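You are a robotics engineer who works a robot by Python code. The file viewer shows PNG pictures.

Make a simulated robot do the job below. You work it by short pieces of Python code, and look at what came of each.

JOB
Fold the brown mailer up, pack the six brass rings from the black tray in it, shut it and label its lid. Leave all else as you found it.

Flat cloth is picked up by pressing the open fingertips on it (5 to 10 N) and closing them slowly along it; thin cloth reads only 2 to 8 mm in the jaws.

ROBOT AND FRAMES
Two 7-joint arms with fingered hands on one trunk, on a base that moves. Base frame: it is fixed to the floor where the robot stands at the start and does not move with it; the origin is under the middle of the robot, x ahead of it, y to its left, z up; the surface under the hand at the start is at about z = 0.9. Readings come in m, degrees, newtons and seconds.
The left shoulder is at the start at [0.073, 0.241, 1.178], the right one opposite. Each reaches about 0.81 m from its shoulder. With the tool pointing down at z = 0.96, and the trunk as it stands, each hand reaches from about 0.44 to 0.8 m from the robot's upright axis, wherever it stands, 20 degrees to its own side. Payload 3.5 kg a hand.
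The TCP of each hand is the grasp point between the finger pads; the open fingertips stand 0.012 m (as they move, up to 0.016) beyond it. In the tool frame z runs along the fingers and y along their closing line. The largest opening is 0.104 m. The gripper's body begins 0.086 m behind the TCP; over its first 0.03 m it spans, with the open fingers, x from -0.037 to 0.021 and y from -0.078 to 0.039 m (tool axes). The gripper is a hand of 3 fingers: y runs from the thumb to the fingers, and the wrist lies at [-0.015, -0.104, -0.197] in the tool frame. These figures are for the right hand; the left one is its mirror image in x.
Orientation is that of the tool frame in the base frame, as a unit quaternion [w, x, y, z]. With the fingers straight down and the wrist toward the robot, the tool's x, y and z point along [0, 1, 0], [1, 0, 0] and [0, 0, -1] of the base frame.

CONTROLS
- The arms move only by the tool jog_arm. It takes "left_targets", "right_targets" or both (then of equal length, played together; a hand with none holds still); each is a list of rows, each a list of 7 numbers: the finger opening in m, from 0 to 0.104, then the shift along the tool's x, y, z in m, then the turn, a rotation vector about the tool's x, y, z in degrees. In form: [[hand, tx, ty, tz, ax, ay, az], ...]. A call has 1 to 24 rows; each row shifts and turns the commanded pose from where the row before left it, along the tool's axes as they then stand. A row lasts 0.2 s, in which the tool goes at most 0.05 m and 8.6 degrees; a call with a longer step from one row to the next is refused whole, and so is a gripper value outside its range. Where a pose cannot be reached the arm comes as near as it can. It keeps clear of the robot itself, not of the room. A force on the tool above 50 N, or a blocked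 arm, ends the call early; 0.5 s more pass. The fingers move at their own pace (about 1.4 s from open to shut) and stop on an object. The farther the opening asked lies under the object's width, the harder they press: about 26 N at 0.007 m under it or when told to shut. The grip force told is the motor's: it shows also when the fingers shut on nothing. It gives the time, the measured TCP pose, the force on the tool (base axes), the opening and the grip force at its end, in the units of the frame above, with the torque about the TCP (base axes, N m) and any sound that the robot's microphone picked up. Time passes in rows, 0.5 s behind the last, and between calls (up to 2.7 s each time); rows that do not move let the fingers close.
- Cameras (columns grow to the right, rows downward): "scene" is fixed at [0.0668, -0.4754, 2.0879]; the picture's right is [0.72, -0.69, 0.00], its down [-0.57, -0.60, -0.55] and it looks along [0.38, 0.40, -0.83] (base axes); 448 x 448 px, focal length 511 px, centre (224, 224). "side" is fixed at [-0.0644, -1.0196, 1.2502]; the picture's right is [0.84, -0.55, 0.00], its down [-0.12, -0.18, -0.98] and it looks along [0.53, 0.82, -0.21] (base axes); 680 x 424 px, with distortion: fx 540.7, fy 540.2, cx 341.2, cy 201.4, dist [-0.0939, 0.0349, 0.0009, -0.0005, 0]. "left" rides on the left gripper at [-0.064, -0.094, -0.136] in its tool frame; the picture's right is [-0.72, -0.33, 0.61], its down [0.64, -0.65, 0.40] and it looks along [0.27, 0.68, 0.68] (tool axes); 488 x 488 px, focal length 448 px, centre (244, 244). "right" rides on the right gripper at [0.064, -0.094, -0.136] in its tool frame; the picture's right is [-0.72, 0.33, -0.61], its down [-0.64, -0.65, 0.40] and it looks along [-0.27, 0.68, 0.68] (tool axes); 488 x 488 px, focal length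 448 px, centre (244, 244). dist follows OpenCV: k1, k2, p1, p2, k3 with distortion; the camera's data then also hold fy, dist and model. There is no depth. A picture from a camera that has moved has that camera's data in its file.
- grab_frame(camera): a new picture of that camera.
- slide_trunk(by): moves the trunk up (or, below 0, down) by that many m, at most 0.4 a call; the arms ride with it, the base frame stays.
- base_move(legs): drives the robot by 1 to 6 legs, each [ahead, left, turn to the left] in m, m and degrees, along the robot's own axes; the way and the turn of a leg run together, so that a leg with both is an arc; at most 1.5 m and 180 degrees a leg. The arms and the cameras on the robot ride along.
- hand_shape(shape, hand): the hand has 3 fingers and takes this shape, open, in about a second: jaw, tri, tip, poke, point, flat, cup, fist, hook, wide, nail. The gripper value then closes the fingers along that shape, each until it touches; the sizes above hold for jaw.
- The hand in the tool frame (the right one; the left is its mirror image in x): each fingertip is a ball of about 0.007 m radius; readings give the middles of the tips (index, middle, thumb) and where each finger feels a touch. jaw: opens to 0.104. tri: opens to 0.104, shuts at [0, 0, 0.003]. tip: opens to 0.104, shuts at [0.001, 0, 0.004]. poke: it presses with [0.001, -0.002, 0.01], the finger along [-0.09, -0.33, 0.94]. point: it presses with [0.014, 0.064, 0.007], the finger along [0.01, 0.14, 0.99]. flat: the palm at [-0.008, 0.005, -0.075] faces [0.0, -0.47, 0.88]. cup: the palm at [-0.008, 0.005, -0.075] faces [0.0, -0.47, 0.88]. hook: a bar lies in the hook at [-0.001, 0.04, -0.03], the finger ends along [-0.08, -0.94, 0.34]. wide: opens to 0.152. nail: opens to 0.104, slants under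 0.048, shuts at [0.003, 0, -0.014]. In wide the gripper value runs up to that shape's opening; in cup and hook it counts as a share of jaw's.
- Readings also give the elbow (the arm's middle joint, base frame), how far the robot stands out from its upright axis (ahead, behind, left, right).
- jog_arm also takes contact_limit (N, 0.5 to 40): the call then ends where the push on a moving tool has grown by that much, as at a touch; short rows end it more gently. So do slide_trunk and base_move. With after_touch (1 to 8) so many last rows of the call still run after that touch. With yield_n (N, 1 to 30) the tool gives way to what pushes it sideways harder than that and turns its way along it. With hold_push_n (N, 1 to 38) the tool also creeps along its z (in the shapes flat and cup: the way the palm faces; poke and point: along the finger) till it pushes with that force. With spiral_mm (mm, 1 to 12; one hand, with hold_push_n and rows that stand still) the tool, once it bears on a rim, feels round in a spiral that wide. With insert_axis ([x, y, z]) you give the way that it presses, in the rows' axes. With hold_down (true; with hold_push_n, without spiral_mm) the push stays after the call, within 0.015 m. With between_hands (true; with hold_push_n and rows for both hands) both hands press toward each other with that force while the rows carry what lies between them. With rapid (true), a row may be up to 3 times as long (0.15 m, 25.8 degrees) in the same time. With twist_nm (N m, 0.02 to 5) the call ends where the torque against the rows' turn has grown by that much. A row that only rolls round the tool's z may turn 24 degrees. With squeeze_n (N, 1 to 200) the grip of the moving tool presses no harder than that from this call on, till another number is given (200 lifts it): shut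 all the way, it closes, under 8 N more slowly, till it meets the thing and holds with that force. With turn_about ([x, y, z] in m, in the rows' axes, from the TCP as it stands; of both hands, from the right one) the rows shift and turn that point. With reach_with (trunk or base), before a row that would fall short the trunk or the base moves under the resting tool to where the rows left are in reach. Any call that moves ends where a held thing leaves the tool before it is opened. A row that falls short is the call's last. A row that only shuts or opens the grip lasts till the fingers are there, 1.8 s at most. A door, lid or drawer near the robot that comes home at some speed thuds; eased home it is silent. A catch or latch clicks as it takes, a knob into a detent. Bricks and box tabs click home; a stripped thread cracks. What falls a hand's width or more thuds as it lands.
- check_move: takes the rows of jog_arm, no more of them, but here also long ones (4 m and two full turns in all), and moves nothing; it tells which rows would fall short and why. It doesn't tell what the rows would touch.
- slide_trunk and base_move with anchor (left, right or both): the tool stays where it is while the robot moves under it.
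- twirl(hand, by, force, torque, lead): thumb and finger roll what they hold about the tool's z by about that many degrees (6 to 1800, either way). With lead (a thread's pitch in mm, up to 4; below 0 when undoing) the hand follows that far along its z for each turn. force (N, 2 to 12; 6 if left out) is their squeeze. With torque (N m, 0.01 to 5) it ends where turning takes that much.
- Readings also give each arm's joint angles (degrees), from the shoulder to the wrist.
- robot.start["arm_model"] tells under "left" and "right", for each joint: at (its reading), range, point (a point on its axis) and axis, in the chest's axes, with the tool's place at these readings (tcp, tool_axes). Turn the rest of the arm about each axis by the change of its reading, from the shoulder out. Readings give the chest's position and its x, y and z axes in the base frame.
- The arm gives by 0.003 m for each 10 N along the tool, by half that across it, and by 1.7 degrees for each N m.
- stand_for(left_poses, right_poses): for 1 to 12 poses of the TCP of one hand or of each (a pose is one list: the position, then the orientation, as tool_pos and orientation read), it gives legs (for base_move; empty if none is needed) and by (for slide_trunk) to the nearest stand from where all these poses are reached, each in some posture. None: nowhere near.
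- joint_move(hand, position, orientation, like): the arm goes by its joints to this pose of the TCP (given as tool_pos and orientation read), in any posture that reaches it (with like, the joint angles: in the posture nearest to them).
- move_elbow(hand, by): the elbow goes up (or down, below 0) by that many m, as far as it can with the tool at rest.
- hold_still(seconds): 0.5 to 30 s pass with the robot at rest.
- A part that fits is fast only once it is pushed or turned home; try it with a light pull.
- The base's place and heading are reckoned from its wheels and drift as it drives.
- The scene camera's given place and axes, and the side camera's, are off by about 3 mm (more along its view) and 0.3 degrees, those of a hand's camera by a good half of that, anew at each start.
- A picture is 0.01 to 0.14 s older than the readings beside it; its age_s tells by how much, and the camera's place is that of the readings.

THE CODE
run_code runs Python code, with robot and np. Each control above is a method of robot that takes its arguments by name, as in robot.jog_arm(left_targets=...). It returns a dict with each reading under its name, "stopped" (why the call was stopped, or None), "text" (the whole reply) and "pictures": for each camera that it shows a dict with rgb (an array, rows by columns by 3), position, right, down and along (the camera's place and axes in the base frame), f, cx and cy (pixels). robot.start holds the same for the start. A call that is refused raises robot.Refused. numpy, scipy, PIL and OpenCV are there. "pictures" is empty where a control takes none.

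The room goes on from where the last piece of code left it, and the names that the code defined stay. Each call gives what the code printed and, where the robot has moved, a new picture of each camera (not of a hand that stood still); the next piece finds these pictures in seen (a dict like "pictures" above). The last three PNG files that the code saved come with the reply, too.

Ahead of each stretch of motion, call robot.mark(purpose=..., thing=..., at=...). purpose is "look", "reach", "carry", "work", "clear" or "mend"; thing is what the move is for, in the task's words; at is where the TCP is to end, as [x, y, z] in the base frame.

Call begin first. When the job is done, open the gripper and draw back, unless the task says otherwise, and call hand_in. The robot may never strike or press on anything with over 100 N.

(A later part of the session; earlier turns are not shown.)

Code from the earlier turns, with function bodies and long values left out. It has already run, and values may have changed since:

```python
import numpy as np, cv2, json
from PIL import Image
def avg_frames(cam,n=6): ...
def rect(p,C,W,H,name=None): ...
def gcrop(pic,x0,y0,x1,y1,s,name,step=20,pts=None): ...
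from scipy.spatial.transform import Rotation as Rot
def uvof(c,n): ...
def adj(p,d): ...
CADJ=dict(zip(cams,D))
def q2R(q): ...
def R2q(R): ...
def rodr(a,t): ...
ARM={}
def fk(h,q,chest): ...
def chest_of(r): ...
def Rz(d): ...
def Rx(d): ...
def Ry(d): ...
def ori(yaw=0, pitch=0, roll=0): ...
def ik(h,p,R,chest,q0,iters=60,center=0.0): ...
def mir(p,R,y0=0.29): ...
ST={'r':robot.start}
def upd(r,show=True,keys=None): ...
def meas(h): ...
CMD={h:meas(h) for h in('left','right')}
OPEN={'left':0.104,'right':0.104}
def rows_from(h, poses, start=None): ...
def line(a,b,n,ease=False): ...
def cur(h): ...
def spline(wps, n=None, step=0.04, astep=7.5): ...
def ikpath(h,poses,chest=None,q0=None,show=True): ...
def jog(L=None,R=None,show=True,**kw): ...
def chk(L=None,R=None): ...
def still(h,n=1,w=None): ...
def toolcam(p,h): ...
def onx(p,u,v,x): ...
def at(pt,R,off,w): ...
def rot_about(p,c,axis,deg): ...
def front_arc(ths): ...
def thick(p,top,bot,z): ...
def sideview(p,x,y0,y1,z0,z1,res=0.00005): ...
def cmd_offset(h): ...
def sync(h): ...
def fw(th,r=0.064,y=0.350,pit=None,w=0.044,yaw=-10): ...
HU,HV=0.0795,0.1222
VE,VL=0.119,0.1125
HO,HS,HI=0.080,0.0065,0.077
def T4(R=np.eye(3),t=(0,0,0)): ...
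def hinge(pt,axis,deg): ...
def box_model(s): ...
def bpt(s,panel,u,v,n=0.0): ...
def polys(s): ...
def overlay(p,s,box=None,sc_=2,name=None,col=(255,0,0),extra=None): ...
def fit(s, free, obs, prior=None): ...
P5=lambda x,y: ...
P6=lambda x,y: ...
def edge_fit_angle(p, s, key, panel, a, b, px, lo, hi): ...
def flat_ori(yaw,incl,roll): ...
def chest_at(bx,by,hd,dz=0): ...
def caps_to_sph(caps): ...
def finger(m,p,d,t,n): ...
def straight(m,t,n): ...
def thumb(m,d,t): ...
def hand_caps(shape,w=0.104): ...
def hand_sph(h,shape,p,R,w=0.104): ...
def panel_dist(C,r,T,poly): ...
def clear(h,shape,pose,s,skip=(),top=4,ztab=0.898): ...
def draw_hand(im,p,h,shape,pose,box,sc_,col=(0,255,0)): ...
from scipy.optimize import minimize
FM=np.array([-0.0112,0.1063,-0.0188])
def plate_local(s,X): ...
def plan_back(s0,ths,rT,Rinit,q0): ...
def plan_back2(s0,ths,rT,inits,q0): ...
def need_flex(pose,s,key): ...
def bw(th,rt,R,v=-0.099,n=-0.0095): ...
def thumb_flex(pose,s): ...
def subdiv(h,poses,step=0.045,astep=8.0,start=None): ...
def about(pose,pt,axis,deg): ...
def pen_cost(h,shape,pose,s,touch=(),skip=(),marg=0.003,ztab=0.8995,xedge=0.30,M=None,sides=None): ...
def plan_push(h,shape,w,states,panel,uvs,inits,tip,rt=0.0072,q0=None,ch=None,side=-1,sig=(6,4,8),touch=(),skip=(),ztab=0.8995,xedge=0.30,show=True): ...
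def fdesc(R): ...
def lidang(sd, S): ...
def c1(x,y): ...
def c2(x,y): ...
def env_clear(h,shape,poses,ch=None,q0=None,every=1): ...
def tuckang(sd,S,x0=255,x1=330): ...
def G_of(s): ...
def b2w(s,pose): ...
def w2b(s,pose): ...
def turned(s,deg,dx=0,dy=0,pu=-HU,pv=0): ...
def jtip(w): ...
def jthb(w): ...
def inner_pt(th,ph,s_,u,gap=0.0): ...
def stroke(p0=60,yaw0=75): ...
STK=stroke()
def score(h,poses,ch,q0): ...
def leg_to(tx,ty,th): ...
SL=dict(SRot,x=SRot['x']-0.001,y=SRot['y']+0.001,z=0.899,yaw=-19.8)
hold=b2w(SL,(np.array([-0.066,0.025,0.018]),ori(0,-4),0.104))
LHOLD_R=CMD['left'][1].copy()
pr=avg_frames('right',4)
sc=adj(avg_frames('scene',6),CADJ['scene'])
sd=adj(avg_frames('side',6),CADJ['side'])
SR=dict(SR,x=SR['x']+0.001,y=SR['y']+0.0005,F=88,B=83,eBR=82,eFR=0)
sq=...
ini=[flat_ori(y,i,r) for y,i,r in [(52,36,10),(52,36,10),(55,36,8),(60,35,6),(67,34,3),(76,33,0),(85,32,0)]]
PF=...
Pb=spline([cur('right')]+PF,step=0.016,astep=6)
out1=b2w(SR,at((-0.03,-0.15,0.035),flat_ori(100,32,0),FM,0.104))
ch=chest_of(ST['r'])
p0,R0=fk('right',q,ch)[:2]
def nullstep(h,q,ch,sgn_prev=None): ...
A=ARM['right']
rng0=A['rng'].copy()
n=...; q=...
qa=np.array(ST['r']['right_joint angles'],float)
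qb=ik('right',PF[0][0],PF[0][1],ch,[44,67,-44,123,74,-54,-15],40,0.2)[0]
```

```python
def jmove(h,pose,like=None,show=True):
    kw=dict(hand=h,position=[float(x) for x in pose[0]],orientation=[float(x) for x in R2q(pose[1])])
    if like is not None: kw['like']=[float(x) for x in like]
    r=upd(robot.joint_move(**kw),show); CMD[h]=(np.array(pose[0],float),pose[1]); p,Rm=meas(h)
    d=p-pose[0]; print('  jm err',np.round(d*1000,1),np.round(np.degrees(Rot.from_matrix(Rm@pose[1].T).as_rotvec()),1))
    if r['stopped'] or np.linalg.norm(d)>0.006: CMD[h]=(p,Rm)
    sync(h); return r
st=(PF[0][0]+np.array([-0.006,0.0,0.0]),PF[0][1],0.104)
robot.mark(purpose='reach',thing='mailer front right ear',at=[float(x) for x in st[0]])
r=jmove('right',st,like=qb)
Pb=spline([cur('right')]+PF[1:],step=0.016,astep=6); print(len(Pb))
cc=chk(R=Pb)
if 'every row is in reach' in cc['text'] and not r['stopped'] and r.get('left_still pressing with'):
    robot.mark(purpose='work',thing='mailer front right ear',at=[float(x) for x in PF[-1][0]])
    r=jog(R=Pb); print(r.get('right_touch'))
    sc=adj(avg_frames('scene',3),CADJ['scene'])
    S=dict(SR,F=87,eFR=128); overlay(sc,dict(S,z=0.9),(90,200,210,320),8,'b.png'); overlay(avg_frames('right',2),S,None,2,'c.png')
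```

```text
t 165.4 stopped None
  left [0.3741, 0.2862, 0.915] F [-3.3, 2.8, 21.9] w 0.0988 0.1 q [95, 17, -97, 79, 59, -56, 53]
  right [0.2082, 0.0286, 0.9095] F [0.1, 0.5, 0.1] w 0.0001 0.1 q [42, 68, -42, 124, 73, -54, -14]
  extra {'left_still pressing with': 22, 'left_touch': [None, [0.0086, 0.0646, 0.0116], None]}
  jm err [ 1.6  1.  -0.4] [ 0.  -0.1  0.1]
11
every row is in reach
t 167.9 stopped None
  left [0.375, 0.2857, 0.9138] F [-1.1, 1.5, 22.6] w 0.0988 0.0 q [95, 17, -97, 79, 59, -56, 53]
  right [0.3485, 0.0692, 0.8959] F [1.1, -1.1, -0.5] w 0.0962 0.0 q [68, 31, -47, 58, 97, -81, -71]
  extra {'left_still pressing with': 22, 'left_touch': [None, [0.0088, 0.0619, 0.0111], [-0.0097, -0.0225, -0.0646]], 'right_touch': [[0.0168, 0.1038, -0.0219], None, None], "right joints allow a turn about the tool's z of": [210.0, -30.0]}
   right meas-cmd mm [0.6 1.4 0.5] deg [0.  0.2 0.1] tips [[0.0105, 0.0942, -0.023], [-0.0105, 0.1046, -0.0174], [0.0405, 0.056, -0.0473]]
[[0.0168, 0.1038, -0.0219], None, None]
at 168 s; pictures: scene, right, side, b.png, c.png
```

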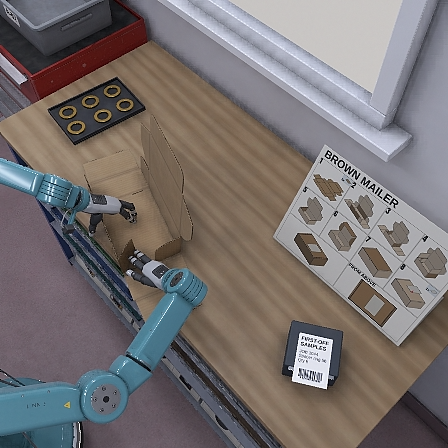

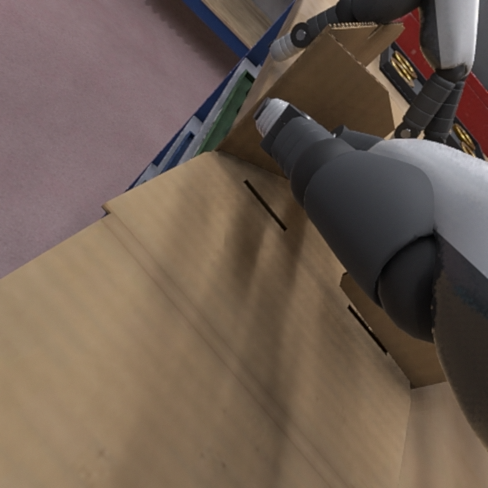

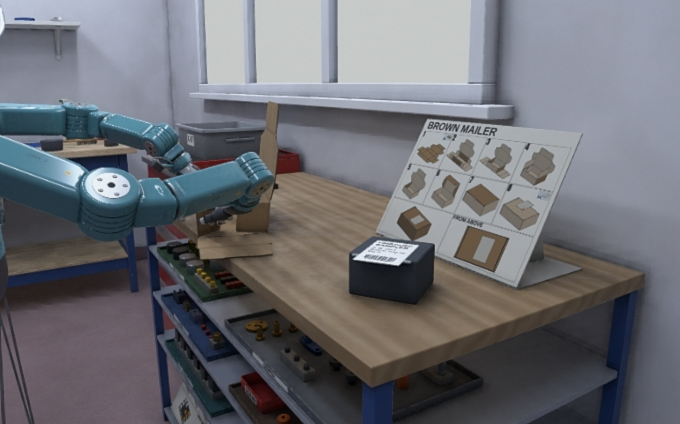

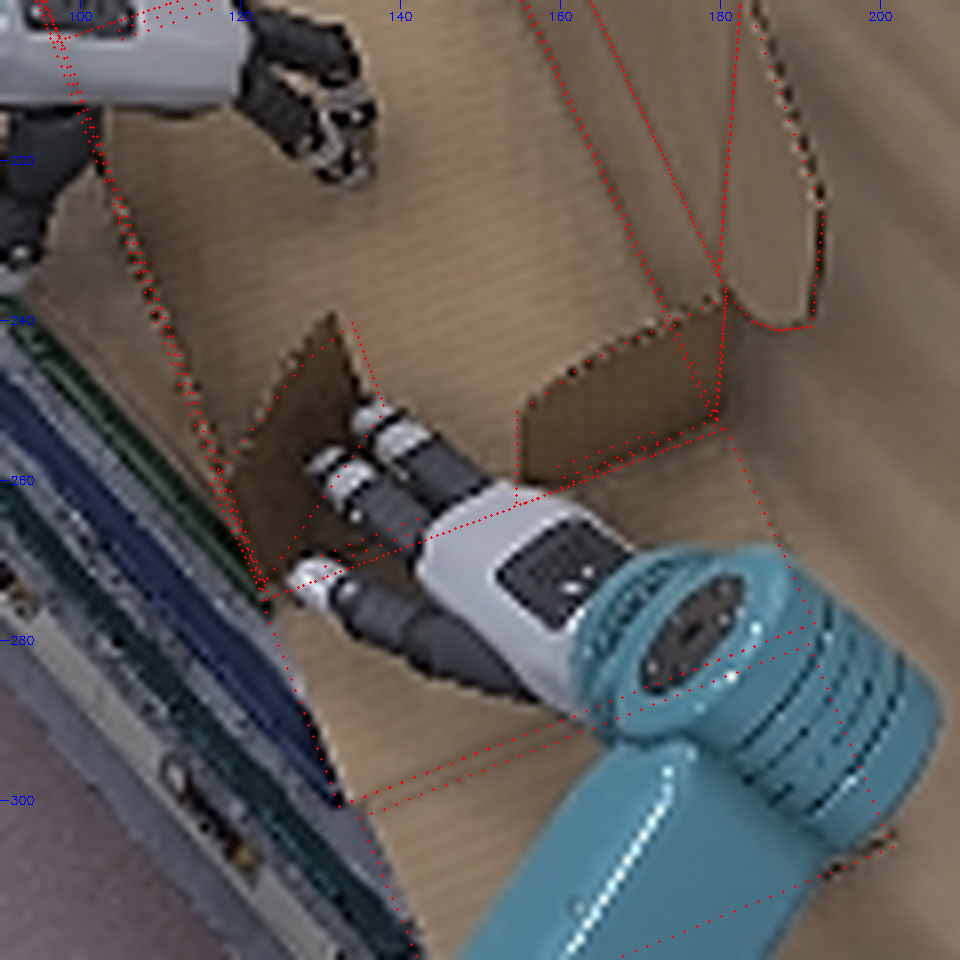

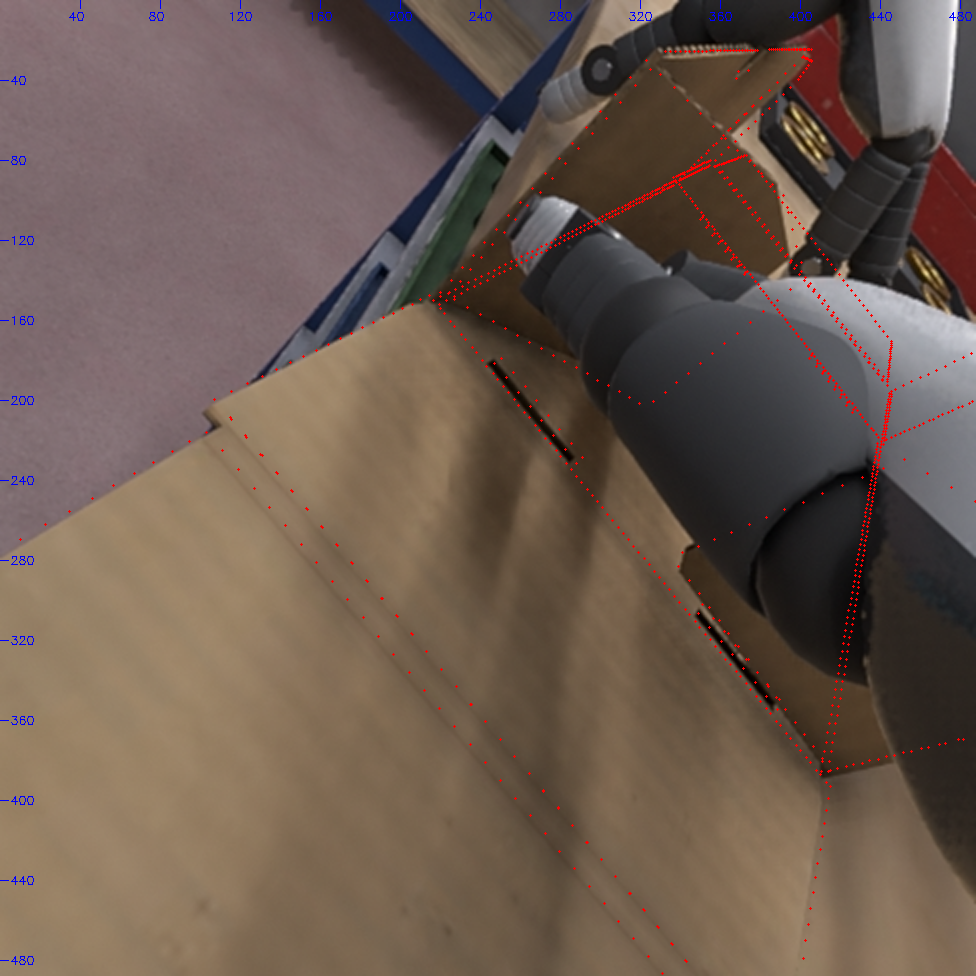

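```python
SR=dict(SR,x=SR['x']-0.0005,y=SR['y']+0.001,F=87,eFR=88,eBR=86)
def Ecr(a): a=max(a,0); return 0.05*a+(0.00225*a*a if a<50 else 0.00225*2500+0.225*(a-50))
def settle(h,pose,s,x0,n='R'):
    C,r,nm=hand_sph(h,'jaw',*pose); keep=np.array([k[0] in 'imt' for k in nm]); C,r,nm=C[keep],r[keep],nm[keep]
    def ds(x):
        M=box_model(dict(s,**{'o'+n:x[0],'i'+n:x[1]})); o=[]
        for k in('o'+n,'i'+n):
            d,z,ins=panel_dist(C,r,*M[k]); d=np.where(ins&(z>0)&(z<0.012),-z-r,d); o.append(d)
        return o
    def cost(x):
        a,b=ds(x); return 0.66*Ecr(x[0])+2*0.63*Ecr(x[1]/2)+((np.minimum(a,0)**2).sum()+(np.minimum(b,0)**2).sum())*3e5+max(x[0]-90,0)**2
    so=minimize(cost,np.array(x0,float),method='Nelder-Mead',options=dict(xatol=0.2,fatol=1e-3,initial_simplex=np.array(x0)+np.array([[0,0],[3,0],[0,5]])))
    a,b=ds(so.x); M=box_model(dict(s,**{'o'+n:so.x[0],'i'+n:so.x[1]})); T=M['i'+n][0]; i=np.argmin(b); loc=(C[i]-T[:3,3])@T[:3,:3]
    tipl=(pose[0]+pose[1]@(jtip(pose[2])*([1,1,1] if h=='right' else [-1,1,1]))-T[:3,3])@T[:3,:3]
    return so.x,'outer %s %.1f | inner %s %.1f s=%.0f u=%.0f tip s=%.0f'%(nm[np.argmin(a)],a.min()*1e3,nm[i],b.min()*1e3,(abs(loc[1])-HV-HO-HS)*1e3,loc[0]*1e3,(abs(tipl[1])-HV-HO-HS)*1e3)
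def stroke(p0=60,yaw0=75):
    out=[]
    for th,ph,s_,u,gap,pit,yw,w in [(0,0,0.058,-0.056,0.022,p0,yaw0,0.104),(20,5,0.052,-0.05,0.008,p0,yaw0,0.104),(40,24,0.050,-0.035,0,p0-4,yaw0+3,0.094),(60,34,0.050,-0.02,0,p0-12,yaw0+6,0.08),(88,36,0.050,-0.012,0,40,84,0.072),(89,62,0.052,-0.01,0,38,87,0.072)]:
        out.append(at(inner_pt(th,ph,s_,u,gap),ori(yw,pit),jtip(w),w))
    for ph,zt in [(90,0.053),(120,0.043),(150,0.034),(180,0.028)]:
        f=inner_pt(90,ph,0.052,-0.01); t=np.array([-0.01,-0.133,zt]); d=f-t; w=np.linalg.norm(d)-0.015
        out.append(at(t,ori(90,np.degrees(np.arctan2(d[2],d[1]))),jthb(w),w))
    return out
STK=stroke(); W=[b2w(SR,p) for p in STK]
rows=[W[0]]+spline(W,step=0.02,astep=6); print(len(rows))
x=[0,0]; CL,rL,nL=hand_sph('left','jaw',*meas('left'),0.1)
for p in rows:
    x,txt=settle('right',p,SR,x); s=dict(SR,oR=x[0],iR=x[1]); C,r_,n_=hand_sph('right','jaw',*p)
    dl=(np.linalg.norm(C[:,None]-CL[None],axis=-1)-r_[:,None]-rL[None]).min(); dli=panel_dist(CL,rL,*box_model(s)['iR'])[0].min()
    xe=0.3195+0.017*C[:,1]; dt=np.where(C[:,0]>xe,C[:,2]-0.90,np.where(C[:,2]<0.9,xe-C[:,0],np.hypot(C[:,0]-xe,C[:,2]-0.9)))-r_
    print(np.round(x).astype(int),'w %.3f'%p[2],txt,'| table %.0f left %.0f/%.0f'%(dt.min()*1e3,dl*1e3,dli*1e3),clear('right','jaw',p,s,skip=('oR','iR','sR'),top=2,ztab=0))
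```

```text
24
[0 0] w 0.104 outer i3 61.0 | inner i2 2.2 s=81 u=-71 tip s=58 | table 22 left 276/217 [(137, 'floor', 'i3'), (140, 'eFR', 'i3')]
[6 0] w 0.104 outer i3 56.3 | inner i2 -0.0 s=80 u=-70 tip s=55 | table 21 left 265/215 [(133, 'floor', 'i3'), (136, 'eFR', 'i3')]
[12  2] w 0.104 outer i3 52.7 | inner i2 -0.0 s=80 u=-68 tip s=53 | table 21 left 253/208 [(131, 'floor', 'i3'), (133, 'eFR', 'i3')]
[16  6] w 0.104 outer i3 50.4 | inner i2 -0.0 s=75 u=-65 tip s=51 | table 29 left 242/203 [(129, 'eFR', 'i3'), (130, 'floor', 'i3')]
[21  9] w 0.103 outer i3 49.9 | inner i2 -0.1 s=66 u=-60 tip s=52 | table 42 left 231/197 [(125, 'eFR', 'i3'), (128, 'F', 'i3')]
[26 13] w 0.101 outer i3 48.5 | inner i2 -0.1 s=66 u=-57 tip s=50 | table 47 left 220/191 [(117, 'eFR', 'i3'), (121, 'F', 'i3')]
[31 19] w 0.098 outer i3 47.4 | inner i2 -0.1 s=66 u=-53 tip s=49 | table 40 left 208/185 [(106, 'eFR', 'i3'), (112, 'F', 'i3')]
[38 18] w 0.096 outer i3 46.8 | inner i3 -0.1 s=48 u=-46 tip s=49 | table 32 left 196/176 [(96, 'eFR', 'i3'), (103, 'F', 'i3')]
[43 23] w 0.093 outer i3 47.4 | inner i3 -0.1 s=48 u=-42 tip s=49 | table 26 left 186/166 [(87, 'eFR', 'i3'), (95, 'eBR', 'm3')]
[48 30] w 0.088 outer i3 48.4 | inner i3 -0.1 s=50 u=-37 tip s=50 | table 30 left 175/153 [(78, 'eFR', 'i3'), (86, 'eBR', 'm3')]
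[54 34] w 0.084 outer i3 49.6 | inner i3 -0.1 s=51 u=-32 tip s=51 | table 39 left 166/137 [(70, 'eFR', 'i3'), (78, 'eBR', 'm3')]
[61 32] w 0.080 outer i3 48.0 | inner i3 -0.1 s=49 u=-28 tip s=49 | table 49 left 157/121 [(62, 'eFR', 'i3'), (69, 'eBR', 'm3')]
[70 30] w 0.078 outer i3 46.1 | inner i3 -0.1 s=47 u=-25 tip s=47 | table 57 left 147/105 [(55, 'eFR', 'i3'), (63, 'eBR', 'm3')]
[79 31] w 0.075 outer m3 46.0 | inner i3 -0.1 s=47 u=-23 tip s=47 | table 64 left 129/89 [(52, 'eFR', 'i3'), (59, 'eBR', 'm3')]
[86 32] w 0.073 outer th3 40.4 | inner i3 -0.1 s=49 u=-21 tip s=48 | table 69 left 111/78 [(47, 'eFR', 'th3'), (54, 'eBR', 'th3')]
[90 42] w 0.072 outer th3 28.0 | inner i3 -0.2 s=51 u=-20 tip s=50 | table 67 left 93/71 [(30, 'eFR', 'th3'), (39, 'eBR', 'th3')]
[90 64] w 0.071 outer th3 13.8 | inner i3 -0.2 s=51 u=-18 tip s=51 | table 57 left 75/50 [(15, 'eFR', 'th3'), (25, 'eBR', 'th3')]
[88 88] w 0.065 outer th3 -0.0 | inner i3 -0.1 s=56 u=-16 tip s=56 | table 49 left 64/45 [(3, 'eFR', 'th3'), (14, 'eBR', 'th3')]
[ 88 102] w 0.060 outer th3 -0.1 | inner i3 -0.2 s=53 u=-16 tip s=53 | table 44 left 62/48 [(2, 'eFR', 'th3'), (12, 'eBR', 'th3')]
[ 88 114] w 0.056 outer th3 -0.2 | inner i3 -0.2 s=54 u=-16 tip s=54 | table 39 left 62/54 [(2, 'eFR', 'th3'), (12, 'eBR', 'th3')]
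[ 89 127] w 0.049 outer th3 -0.3 | inner i3 -0.2 s=54 u=-16 tip s=54 | table 35 left 62/63 [(1, 'eFR', 'th3'), (11, 'eBR', 'th3')]
[ 88 143] w 0.040 outer th3 -0.5 | inner i3 -0.1 s=55 u=-16 tip s=55 | table 30 left 65/78 [(1, 'eFR', 'th3'), (11, 'eBR', 'th3')]
[ 88 160] w 0.026 outer th3 -0.7 | inner i3 -0.1 s=54 u=-16 tip s=54 | table 26 left 71/98 [(1, 'eFR', 'th3'), (10, 'eBR', 'th3')]
[ 86 178] w 0.011 outer th3 -0.8 | inner m3 -0.1 s=54 u=1 tip s=54 | table 21 left 80/116 [(2, 'eFR', 'th3'), (10, 'eBR', 'm3')]
at 168 s; pictures: none, as the robot has not moved
```

```python
c=cur('right')
pre=b2w(SR,(STK[0][0]+np.array([-0.012,-0.045,0.004]),STK[0][1],0.104))
w0=b2w(SR,at((-0.020,-0.125,0.032),flat_ori(103,32,0),FM,0.104))
w1=b2w(SR,at((-0.035,-0.20,0.060),flat_ori(93,20,0),FM,0.104))
w2=b2w(SR,at((-0.060,-0.29,0.062),flat_ori(82,-2,0),FM,0.104))
Pa=spline([c,w0,w1,w2,pre],step=0.03,astep=7); print(len(Pa))
def tabd(h,shape,p):
    C,r_,n_=hand_sph(h,shape,*p); xe=0.3195+0.017*C[:,1]
    dt=np.where(C[:,0]>xe,C[:,2]-0.90,np.where(C[:,2]<0.9,xe-C[:,0],np.hypot(C[:,0]-xe,C[:,2]-0.9)))-r_; i=np.argmin(dt); return round(dt[i]*1e3),str(n_[i])
for p in Pa: print(np.round(p[0],3),tabd('right','flat',p),clear('right','flat',p,SR,top=2,ztab=0))
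print('jaw',tabd('right','jaw',pre),clear('right','jaw',pre,SR,top=2,ztab=0))
env_clear('right','flat',Pa,every=2)
cc=chk(R=Pa+W)
```

```text
11
[0.344 0.04  0.9  ] (26, 'm3') [(-7, 'eFR', 'm3'), (19, 'eBR', 'm2')]
[0.334 0.018 0.903] (35, 'm3') [(12, 'eFR', 'm3'), (24, 'eBR', 'm3')]
[ 0.312 -0.002  0.907] (46, 'm3') [(41, 'eFR', 'm3'), (43, 'oR', 'm3')]
[ 0.29  -0.018  0.908] (55, 'm3') [(52, 'oR', 'm3'), (52, 'sR', 'm3')]
[ 0.271 -0.033  0.906] (62, 'm3') [(59, 'iR', 'm3'), (61, 'sR', 'm3')]
[ 0.252 -0.048  0.899] (68, 'm3') [(61, 'iR', 'm3'), (73, 'sR', 'm3')]
[ 0.237 -0.059  0.89 ] (73, 'm3') [(58, 'iR', 'i3'), (86, 'sR', 'm3')]
[ 0.231 -0.063  0.879] (73, 'm3') [(55, 'iR', 'm3'), (95, 'sR', 'm3')]
[ 0.231 -0.063  0.865] (69, 'm3') [(49, 'iR', 'i3'), (98, 'sR', 'm3')]
[ 0.232 -0.06   0.847] (62, 'm3') [(40, 'iR', 'i3'), (99, 'sR', 'm3')]
[ 0.236 -0.053  0.826] (53, 'm3') [(28, 'iR', 'm3'), (97, 'sR', 'm3')]
jaw (48, 'm3') [(27, 'iR', 'i3'), (96, 'sR', 'i3')]
0 [0.344 0.04  0.9  ] card 312 disp 189 table(arm) 129 e 0.000 m 34 [ 68  35 -47  59  99 -81 -72] elb [ 0.07 -0.13  1.07] wr [ 0.34 -0.09  1.08]
2 [ 0.312 -0.002  0.907] card 331 disp 163 table(arm) 121 e 0.000 m 39 [ 57  46 -38  72 106 -76 -69] elb [ 0.01 -0.18  1.05] wr [ 0.29 -0.15  1.07]
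4 [ 0.271 -0.033  0.906] card 354 disp 159 table(arm) 114 e 0.000 m 42 [ 35  51 -18  82 111 -73 -71] elb [-0.05 -0.21  1.02] wr [ 0.23 -0.21  1.04]
6 [ 0.237 -0.059  0.89 ] card 376 disp 184 table(arm) 119 e 0.000 m 38 [ 16  44   6  84 113 -77 -78] elb [-0.11 -0.19  0.97] wr [ 0.16 -0.25  0.99]
8 [ 0.231 -0.063  0.865] card 376 disp 209 table(arm) 126 e 0.000 m 33 [ 13  32  18  78 113 -82 -87] elb [-0.12 -0.14  0.93] wr [ 0.13 -0.26  0.92]
10 [ 0.236 -0.053  0.826] card 364 disp 234 table(arm) 139 e 0.000 m 27 [  16   22   24   64  114  -88 -100] elb [-0.11 -0.1   0.91] wr [ 0.12 -0.24  0.83]
every row is in reach
at 168 s; pictures: scene, side
```

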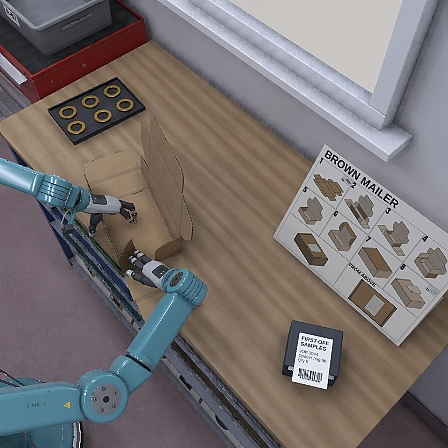

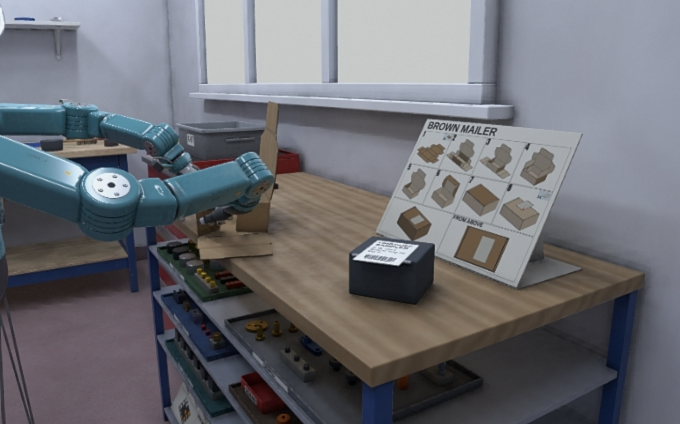

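```python
robot.mark(purpose='reach',thing='mailer right side wall',at=[float(x) for x in pre[0]])
r=jog(R=Pa)
if not r['stopped']:
    r=upd(robot.hand_shape(shape='jaw',hand='right')); OPEN['right']=0.104; print(r['right_fingertips'])
sc=adj(avg_frames('scene',5),CADJ['scene']); sd=adj(avg_frames('side',5),CADJ['side'])
overlay(sc,dict(SR,z=0.9),(90,200,210,340),7,'a.png'); im=overlay(sd,dict(SR,z=0.9),(120,170,300,320),6,None); draw_hand(im,sd,'right','jaw',cur('right'),np.array([120,170,300,320]),6); Image.fromarray(im).save('b.png')
overlay(avg_frames('right',2),SR,None,2,'c.png')
```

```text
t 170.5 stopped None
  left [0.3752, 0.2857, 0.9139] F [-0.3, 1.2, 23.1] w 0.0979 0.0 q [95, 17, -97, 79, 59, -56, 53]
  right [0.2358, -0.053, 0.8276] F [0.1, -0.5, -0.1] w 0.0 0.0 q [12, 38, -2, 64, 143, -74, -111]
  extra {'left_still pressing with': 22, 'left_touch': [None, [0.009, 0.0624, 0.0109], None], "right joints allow a turn about the tool's z of": [100.0, -90.0]}
   right meas-cmd mm [0.1 0.2 1.7] deg [-0.1 -0.   0.2] tips [[0.0122, 0.096, -0.0245], [-0.0105, 0.1034, -0.0151], [0.0405, 0.056, -0.0473]]
t 171.4 stopped None
  left [0.3752, 0.2854, 0.914] F [0.6, 0.8, 21.5] w 0.0979 0.2 q [95, 17, -97, 79, 59, -56, 53]
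  right [0.2357, -0.0532, 0.8275] F [-0.6, -0.3, -0.6] w 0.0999 0.1 q [12, 38, -2, 64, 143, -74, -111]
  extra {'left_still pressing with': 22, 'left_touch': [None, [0.0085, 0.0623, 0.0115], None]}
[[0.0062, 0.0642, 0.0015], [-0.011, 0.063, 0.0037], [0.0094, -0.051, 0.0044]]
at 173 s; pictures: scene, right, side, a.png, b.png, c.png
```

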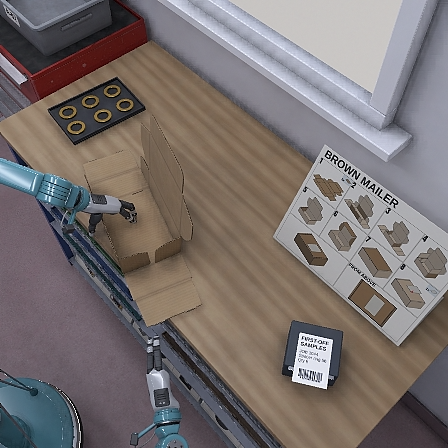

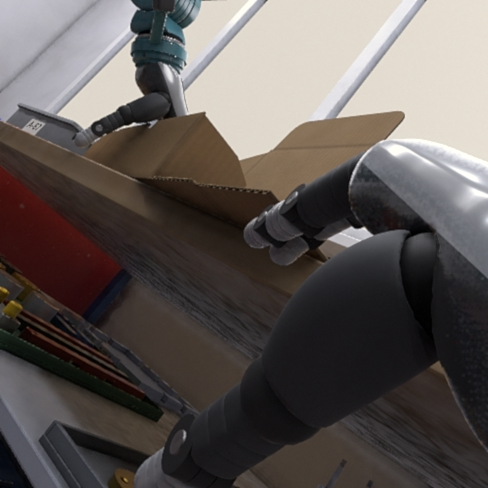

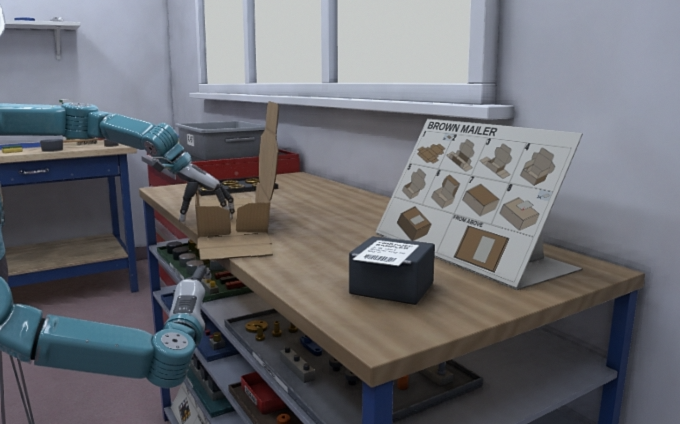

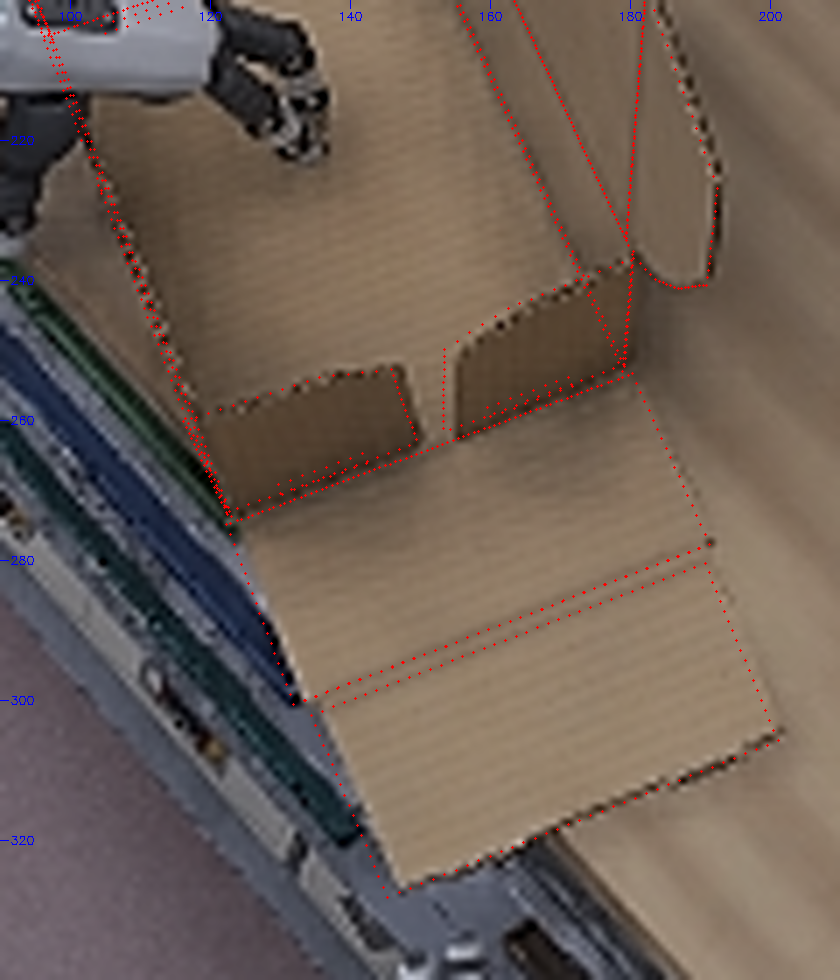

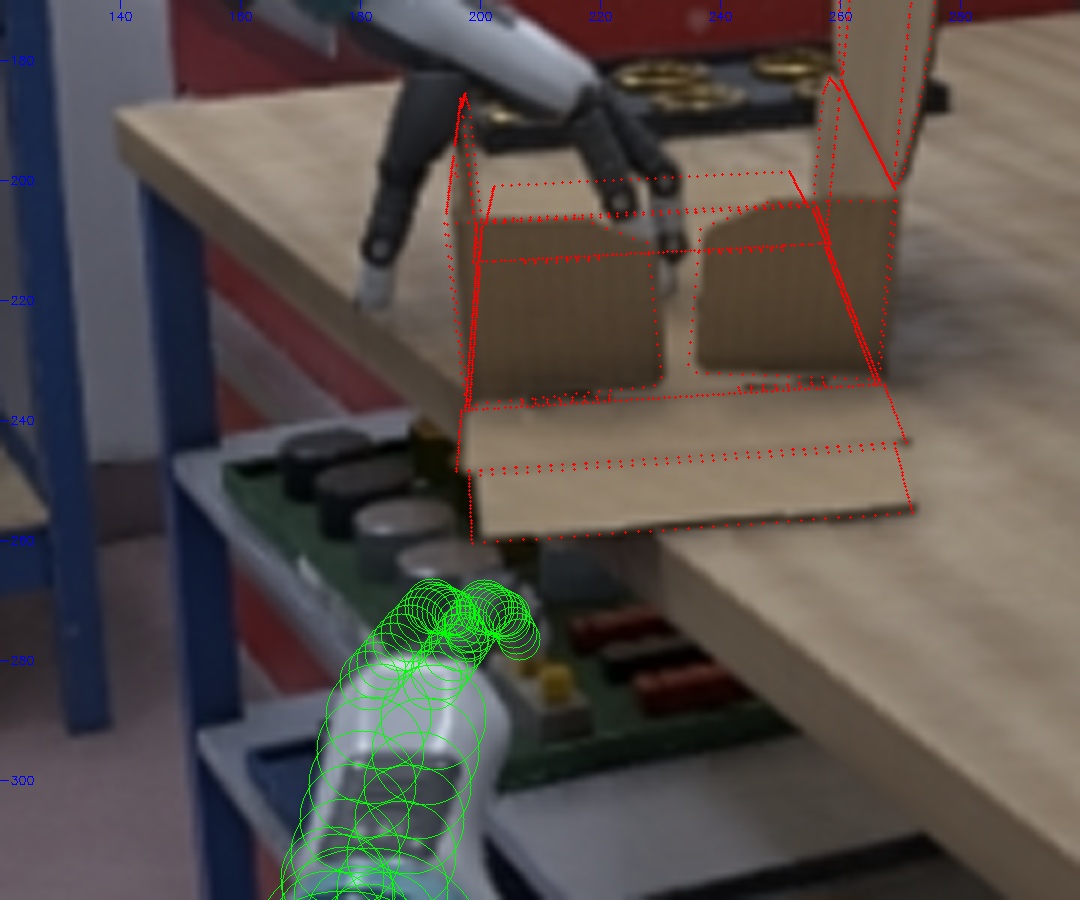

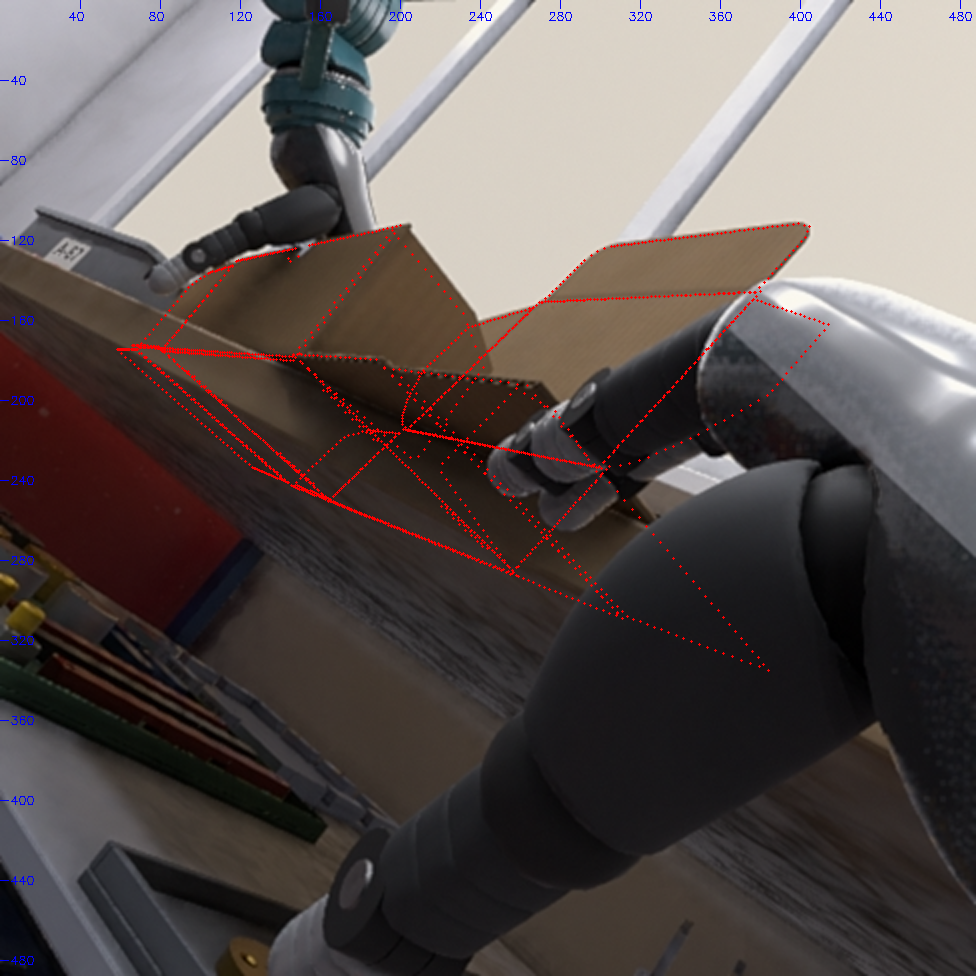

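```python
def quant(rows,w0,minstep=0.004):
    out=[];w=w0
    for p,R,ww in rows:
        if abs(ww-w)>=minstep: w=ww
        out.append((p,R,float(w)))
    return out
STK2=[(p[0]+np.array([0.004 if i<3 else 0,0,0]),p[1],p[2]) for i,p in enumerate(STK)]
W=[b2w(SR,p) for p in STK2]
rows=line(cur('right'),W[0],2)+spline(W,step=0.02,astep=6)
rows=quant(rows,0.104); print(len(rows),[round(p[2],3) for p in rows])
cc=chk(R=rows[:17])
robot.mark(purpose='work',thing='mailer right side wall',at=[float(x) for x in rows[-1][0]])
r=jog(R=rows[:17]); print(r.get('right_touch'))
sc=adj(avg_frames('scene',3),CADJ['scene']); sd=adj(avg_frames('side',3),CADJ['side'])
S=dict(SR,oR=90,iR=42)
overlay(sc,dict(S,z=0.9),(90,200,210,320),7,'a.png'); overlay(sd,dict(S,z=0.9),(160,130,300,270),6,'b.png')
overlay(avg_frames('right',2),S,None,2,'c.png')
```

```text
25 [0.104, 0.104, 0.104, 0.104, 0.104, 0.104, 0.104, 0.098, 0.098, 0.093, 0.088, 0.084, 0.08, 0.08, 0.075, 0.075, 0.075, 0.071, 0.065, 0.06, 0.056, 0.049, 0.04, 0.026, 0.011]
every row is in reach
t 179.0 stopped None
  left [0.3754, 0.2853, 0.914] F [1.8, 1.1, 21.9] w 0.0975 0.1 q [95, 17, -97, 79, 59, -56, 53]
  right [0.3652, 0.1261, 1.008] F [0.2, -1.5, 1.8] w 0.0771 0.0 q [57, 39, -37, 82, 111, -51, -56]
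  extra {'left_still pressing with': 22, 'left_touch': [None, [0.0087, 0.0613, 0.0108], None], 'right_touch': [[0.0097, 0.0577, 0.0089], [-0.0066, 0.0439, 0.0111], None], "right joints allow a turn about the tool's z of": [20.0, -120.0]}
   right meas-cmd mm [-2.  -2.2  2.2] deg [ 0.2  0.  -0. ] tips [[0.006, 0.0513, 0.0019], [-0.0113, 0.0436, 0.0035], [0.0003, -0.0471, 0.0021]]
[[0.0097, 0.0577, 0.0089], [-0.0066, 0.0439, 0.0111], None]
at 180 s; pictures: scene, right, side, a.png, b.png, c.png
```

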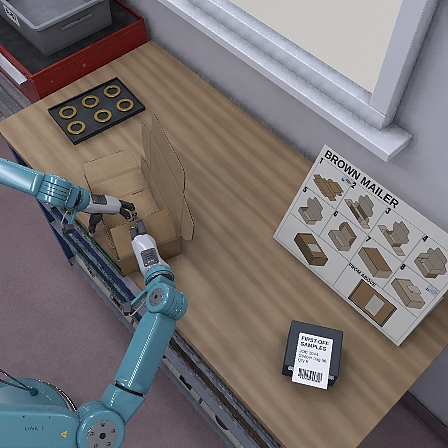

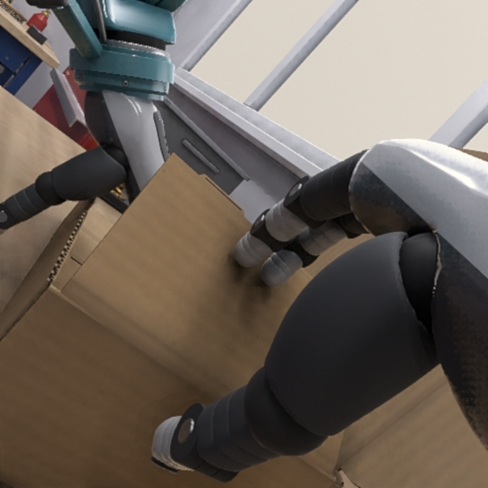

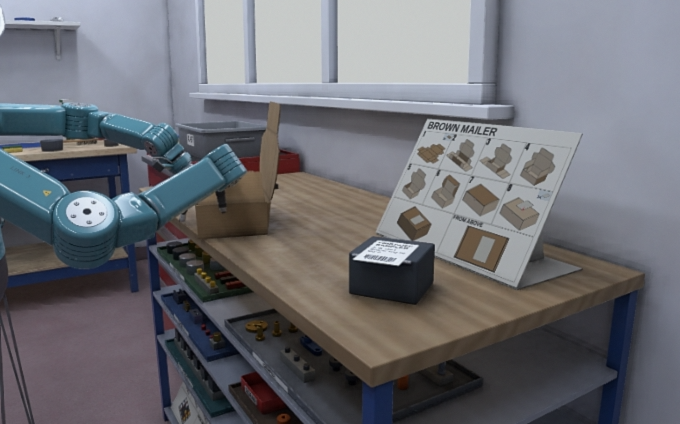

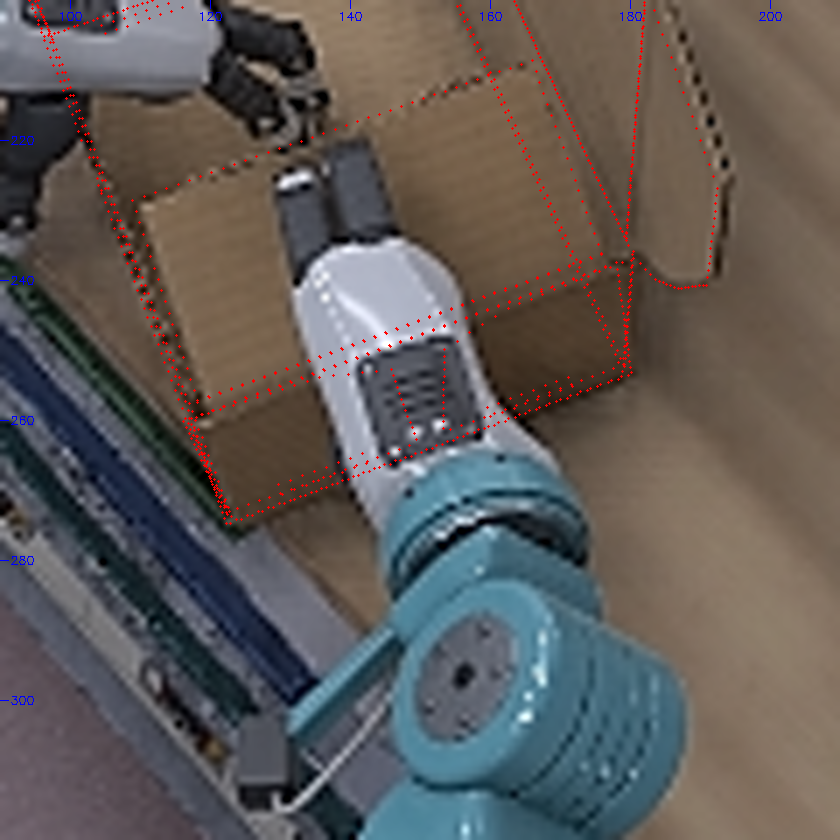

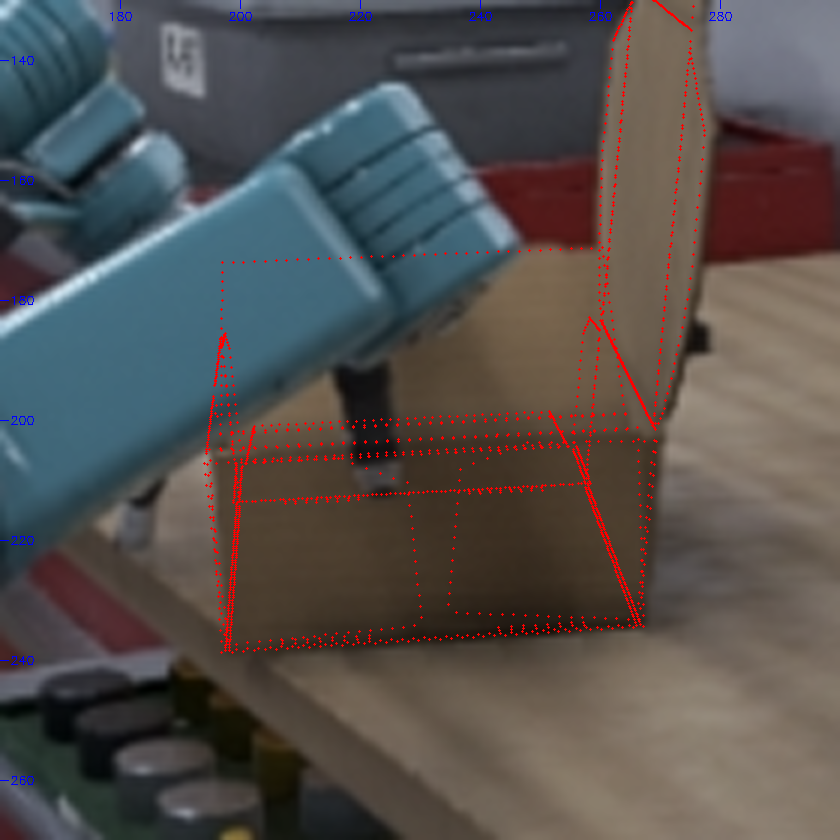

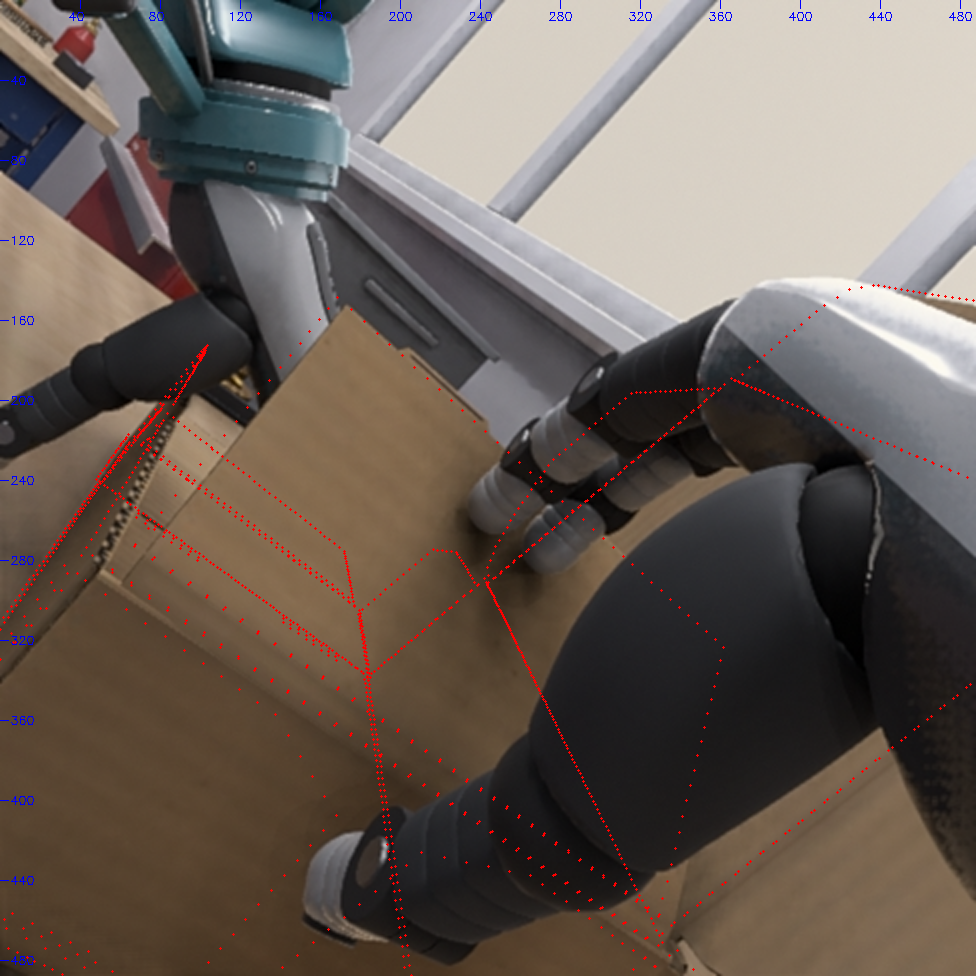

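```python
rows2=quant(spline([cur('right')]+W[5:9],step=0.011,astep=5),OPEN['right']); print(len(rows2),[round(p[2],3) for p in rows2])
cc=chk(R=rows2)
r=jog(R=rows2); print(r.get('right_touch'),r['right_wrist_force'])
sc=adj(avg_frames('scene',3),CADJ['scene']); sd=adj(avg_frames('side',3),CADJ['side'])
S=dict(SR,oR=89,iR=150,B=81.5)
overlay(sc,dict(S,z=0.9),(90,200,210,320),7,'a.png')
overlay(avg_frames('right',2),S,None,2,'b.png'); overlay(avg_frames('left',2),dict(S,z=0.902),None,2,'c.png')
```

```text
9 [0.075, 0.07, 0.07, 0.062, 0.062, 0.056, 0.051, 0.043, 0.036]
every row is in reach
t 184.6 stopped None
  left [0.3755, 0.2855, 0.9141] F [0.9, 0.4, 22.8] w 0.0976 0.1 q [95, 17, -97, 79, 59, -56, 53]
  right [0.3802, 0.1446, 0.945] F [0.0, -0.4, 2.2] w 0.0455 5.0 q [76, 27, -57, 65, 91, -68, -43]
  extra {'left_still pressing with': 22, 'left_touch': [None, [0.0088, 0.0621, 0.0113], None], 'right_touch': [[0.0051, 0.0241, 0.007], [-0.0105, 0.0247, 0.0073], [-0.0005, -0.0204, 0.0034]], "right joints allow a turn about the tool's z of": [170.0, -30.0]}
   right meas-cmd mm [-0.1 -0.1  2.7] deg [-0.1  0.1 -0.3] tips [[0.0062, 0.0295, 0.003], [-0.0108, 0.03, 0.0036], [-0.0001, -0.026, 0.001]]
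[[0.0051, 0.0241, 0.007], [-0.0105, 0.0247, 0.0073], [-0.0005, -0.0204, 0.0034]] [0.0, -0.4, 2.2]
at 186 s; pictures: scene, right, side, a.png, b.png, c.png
```

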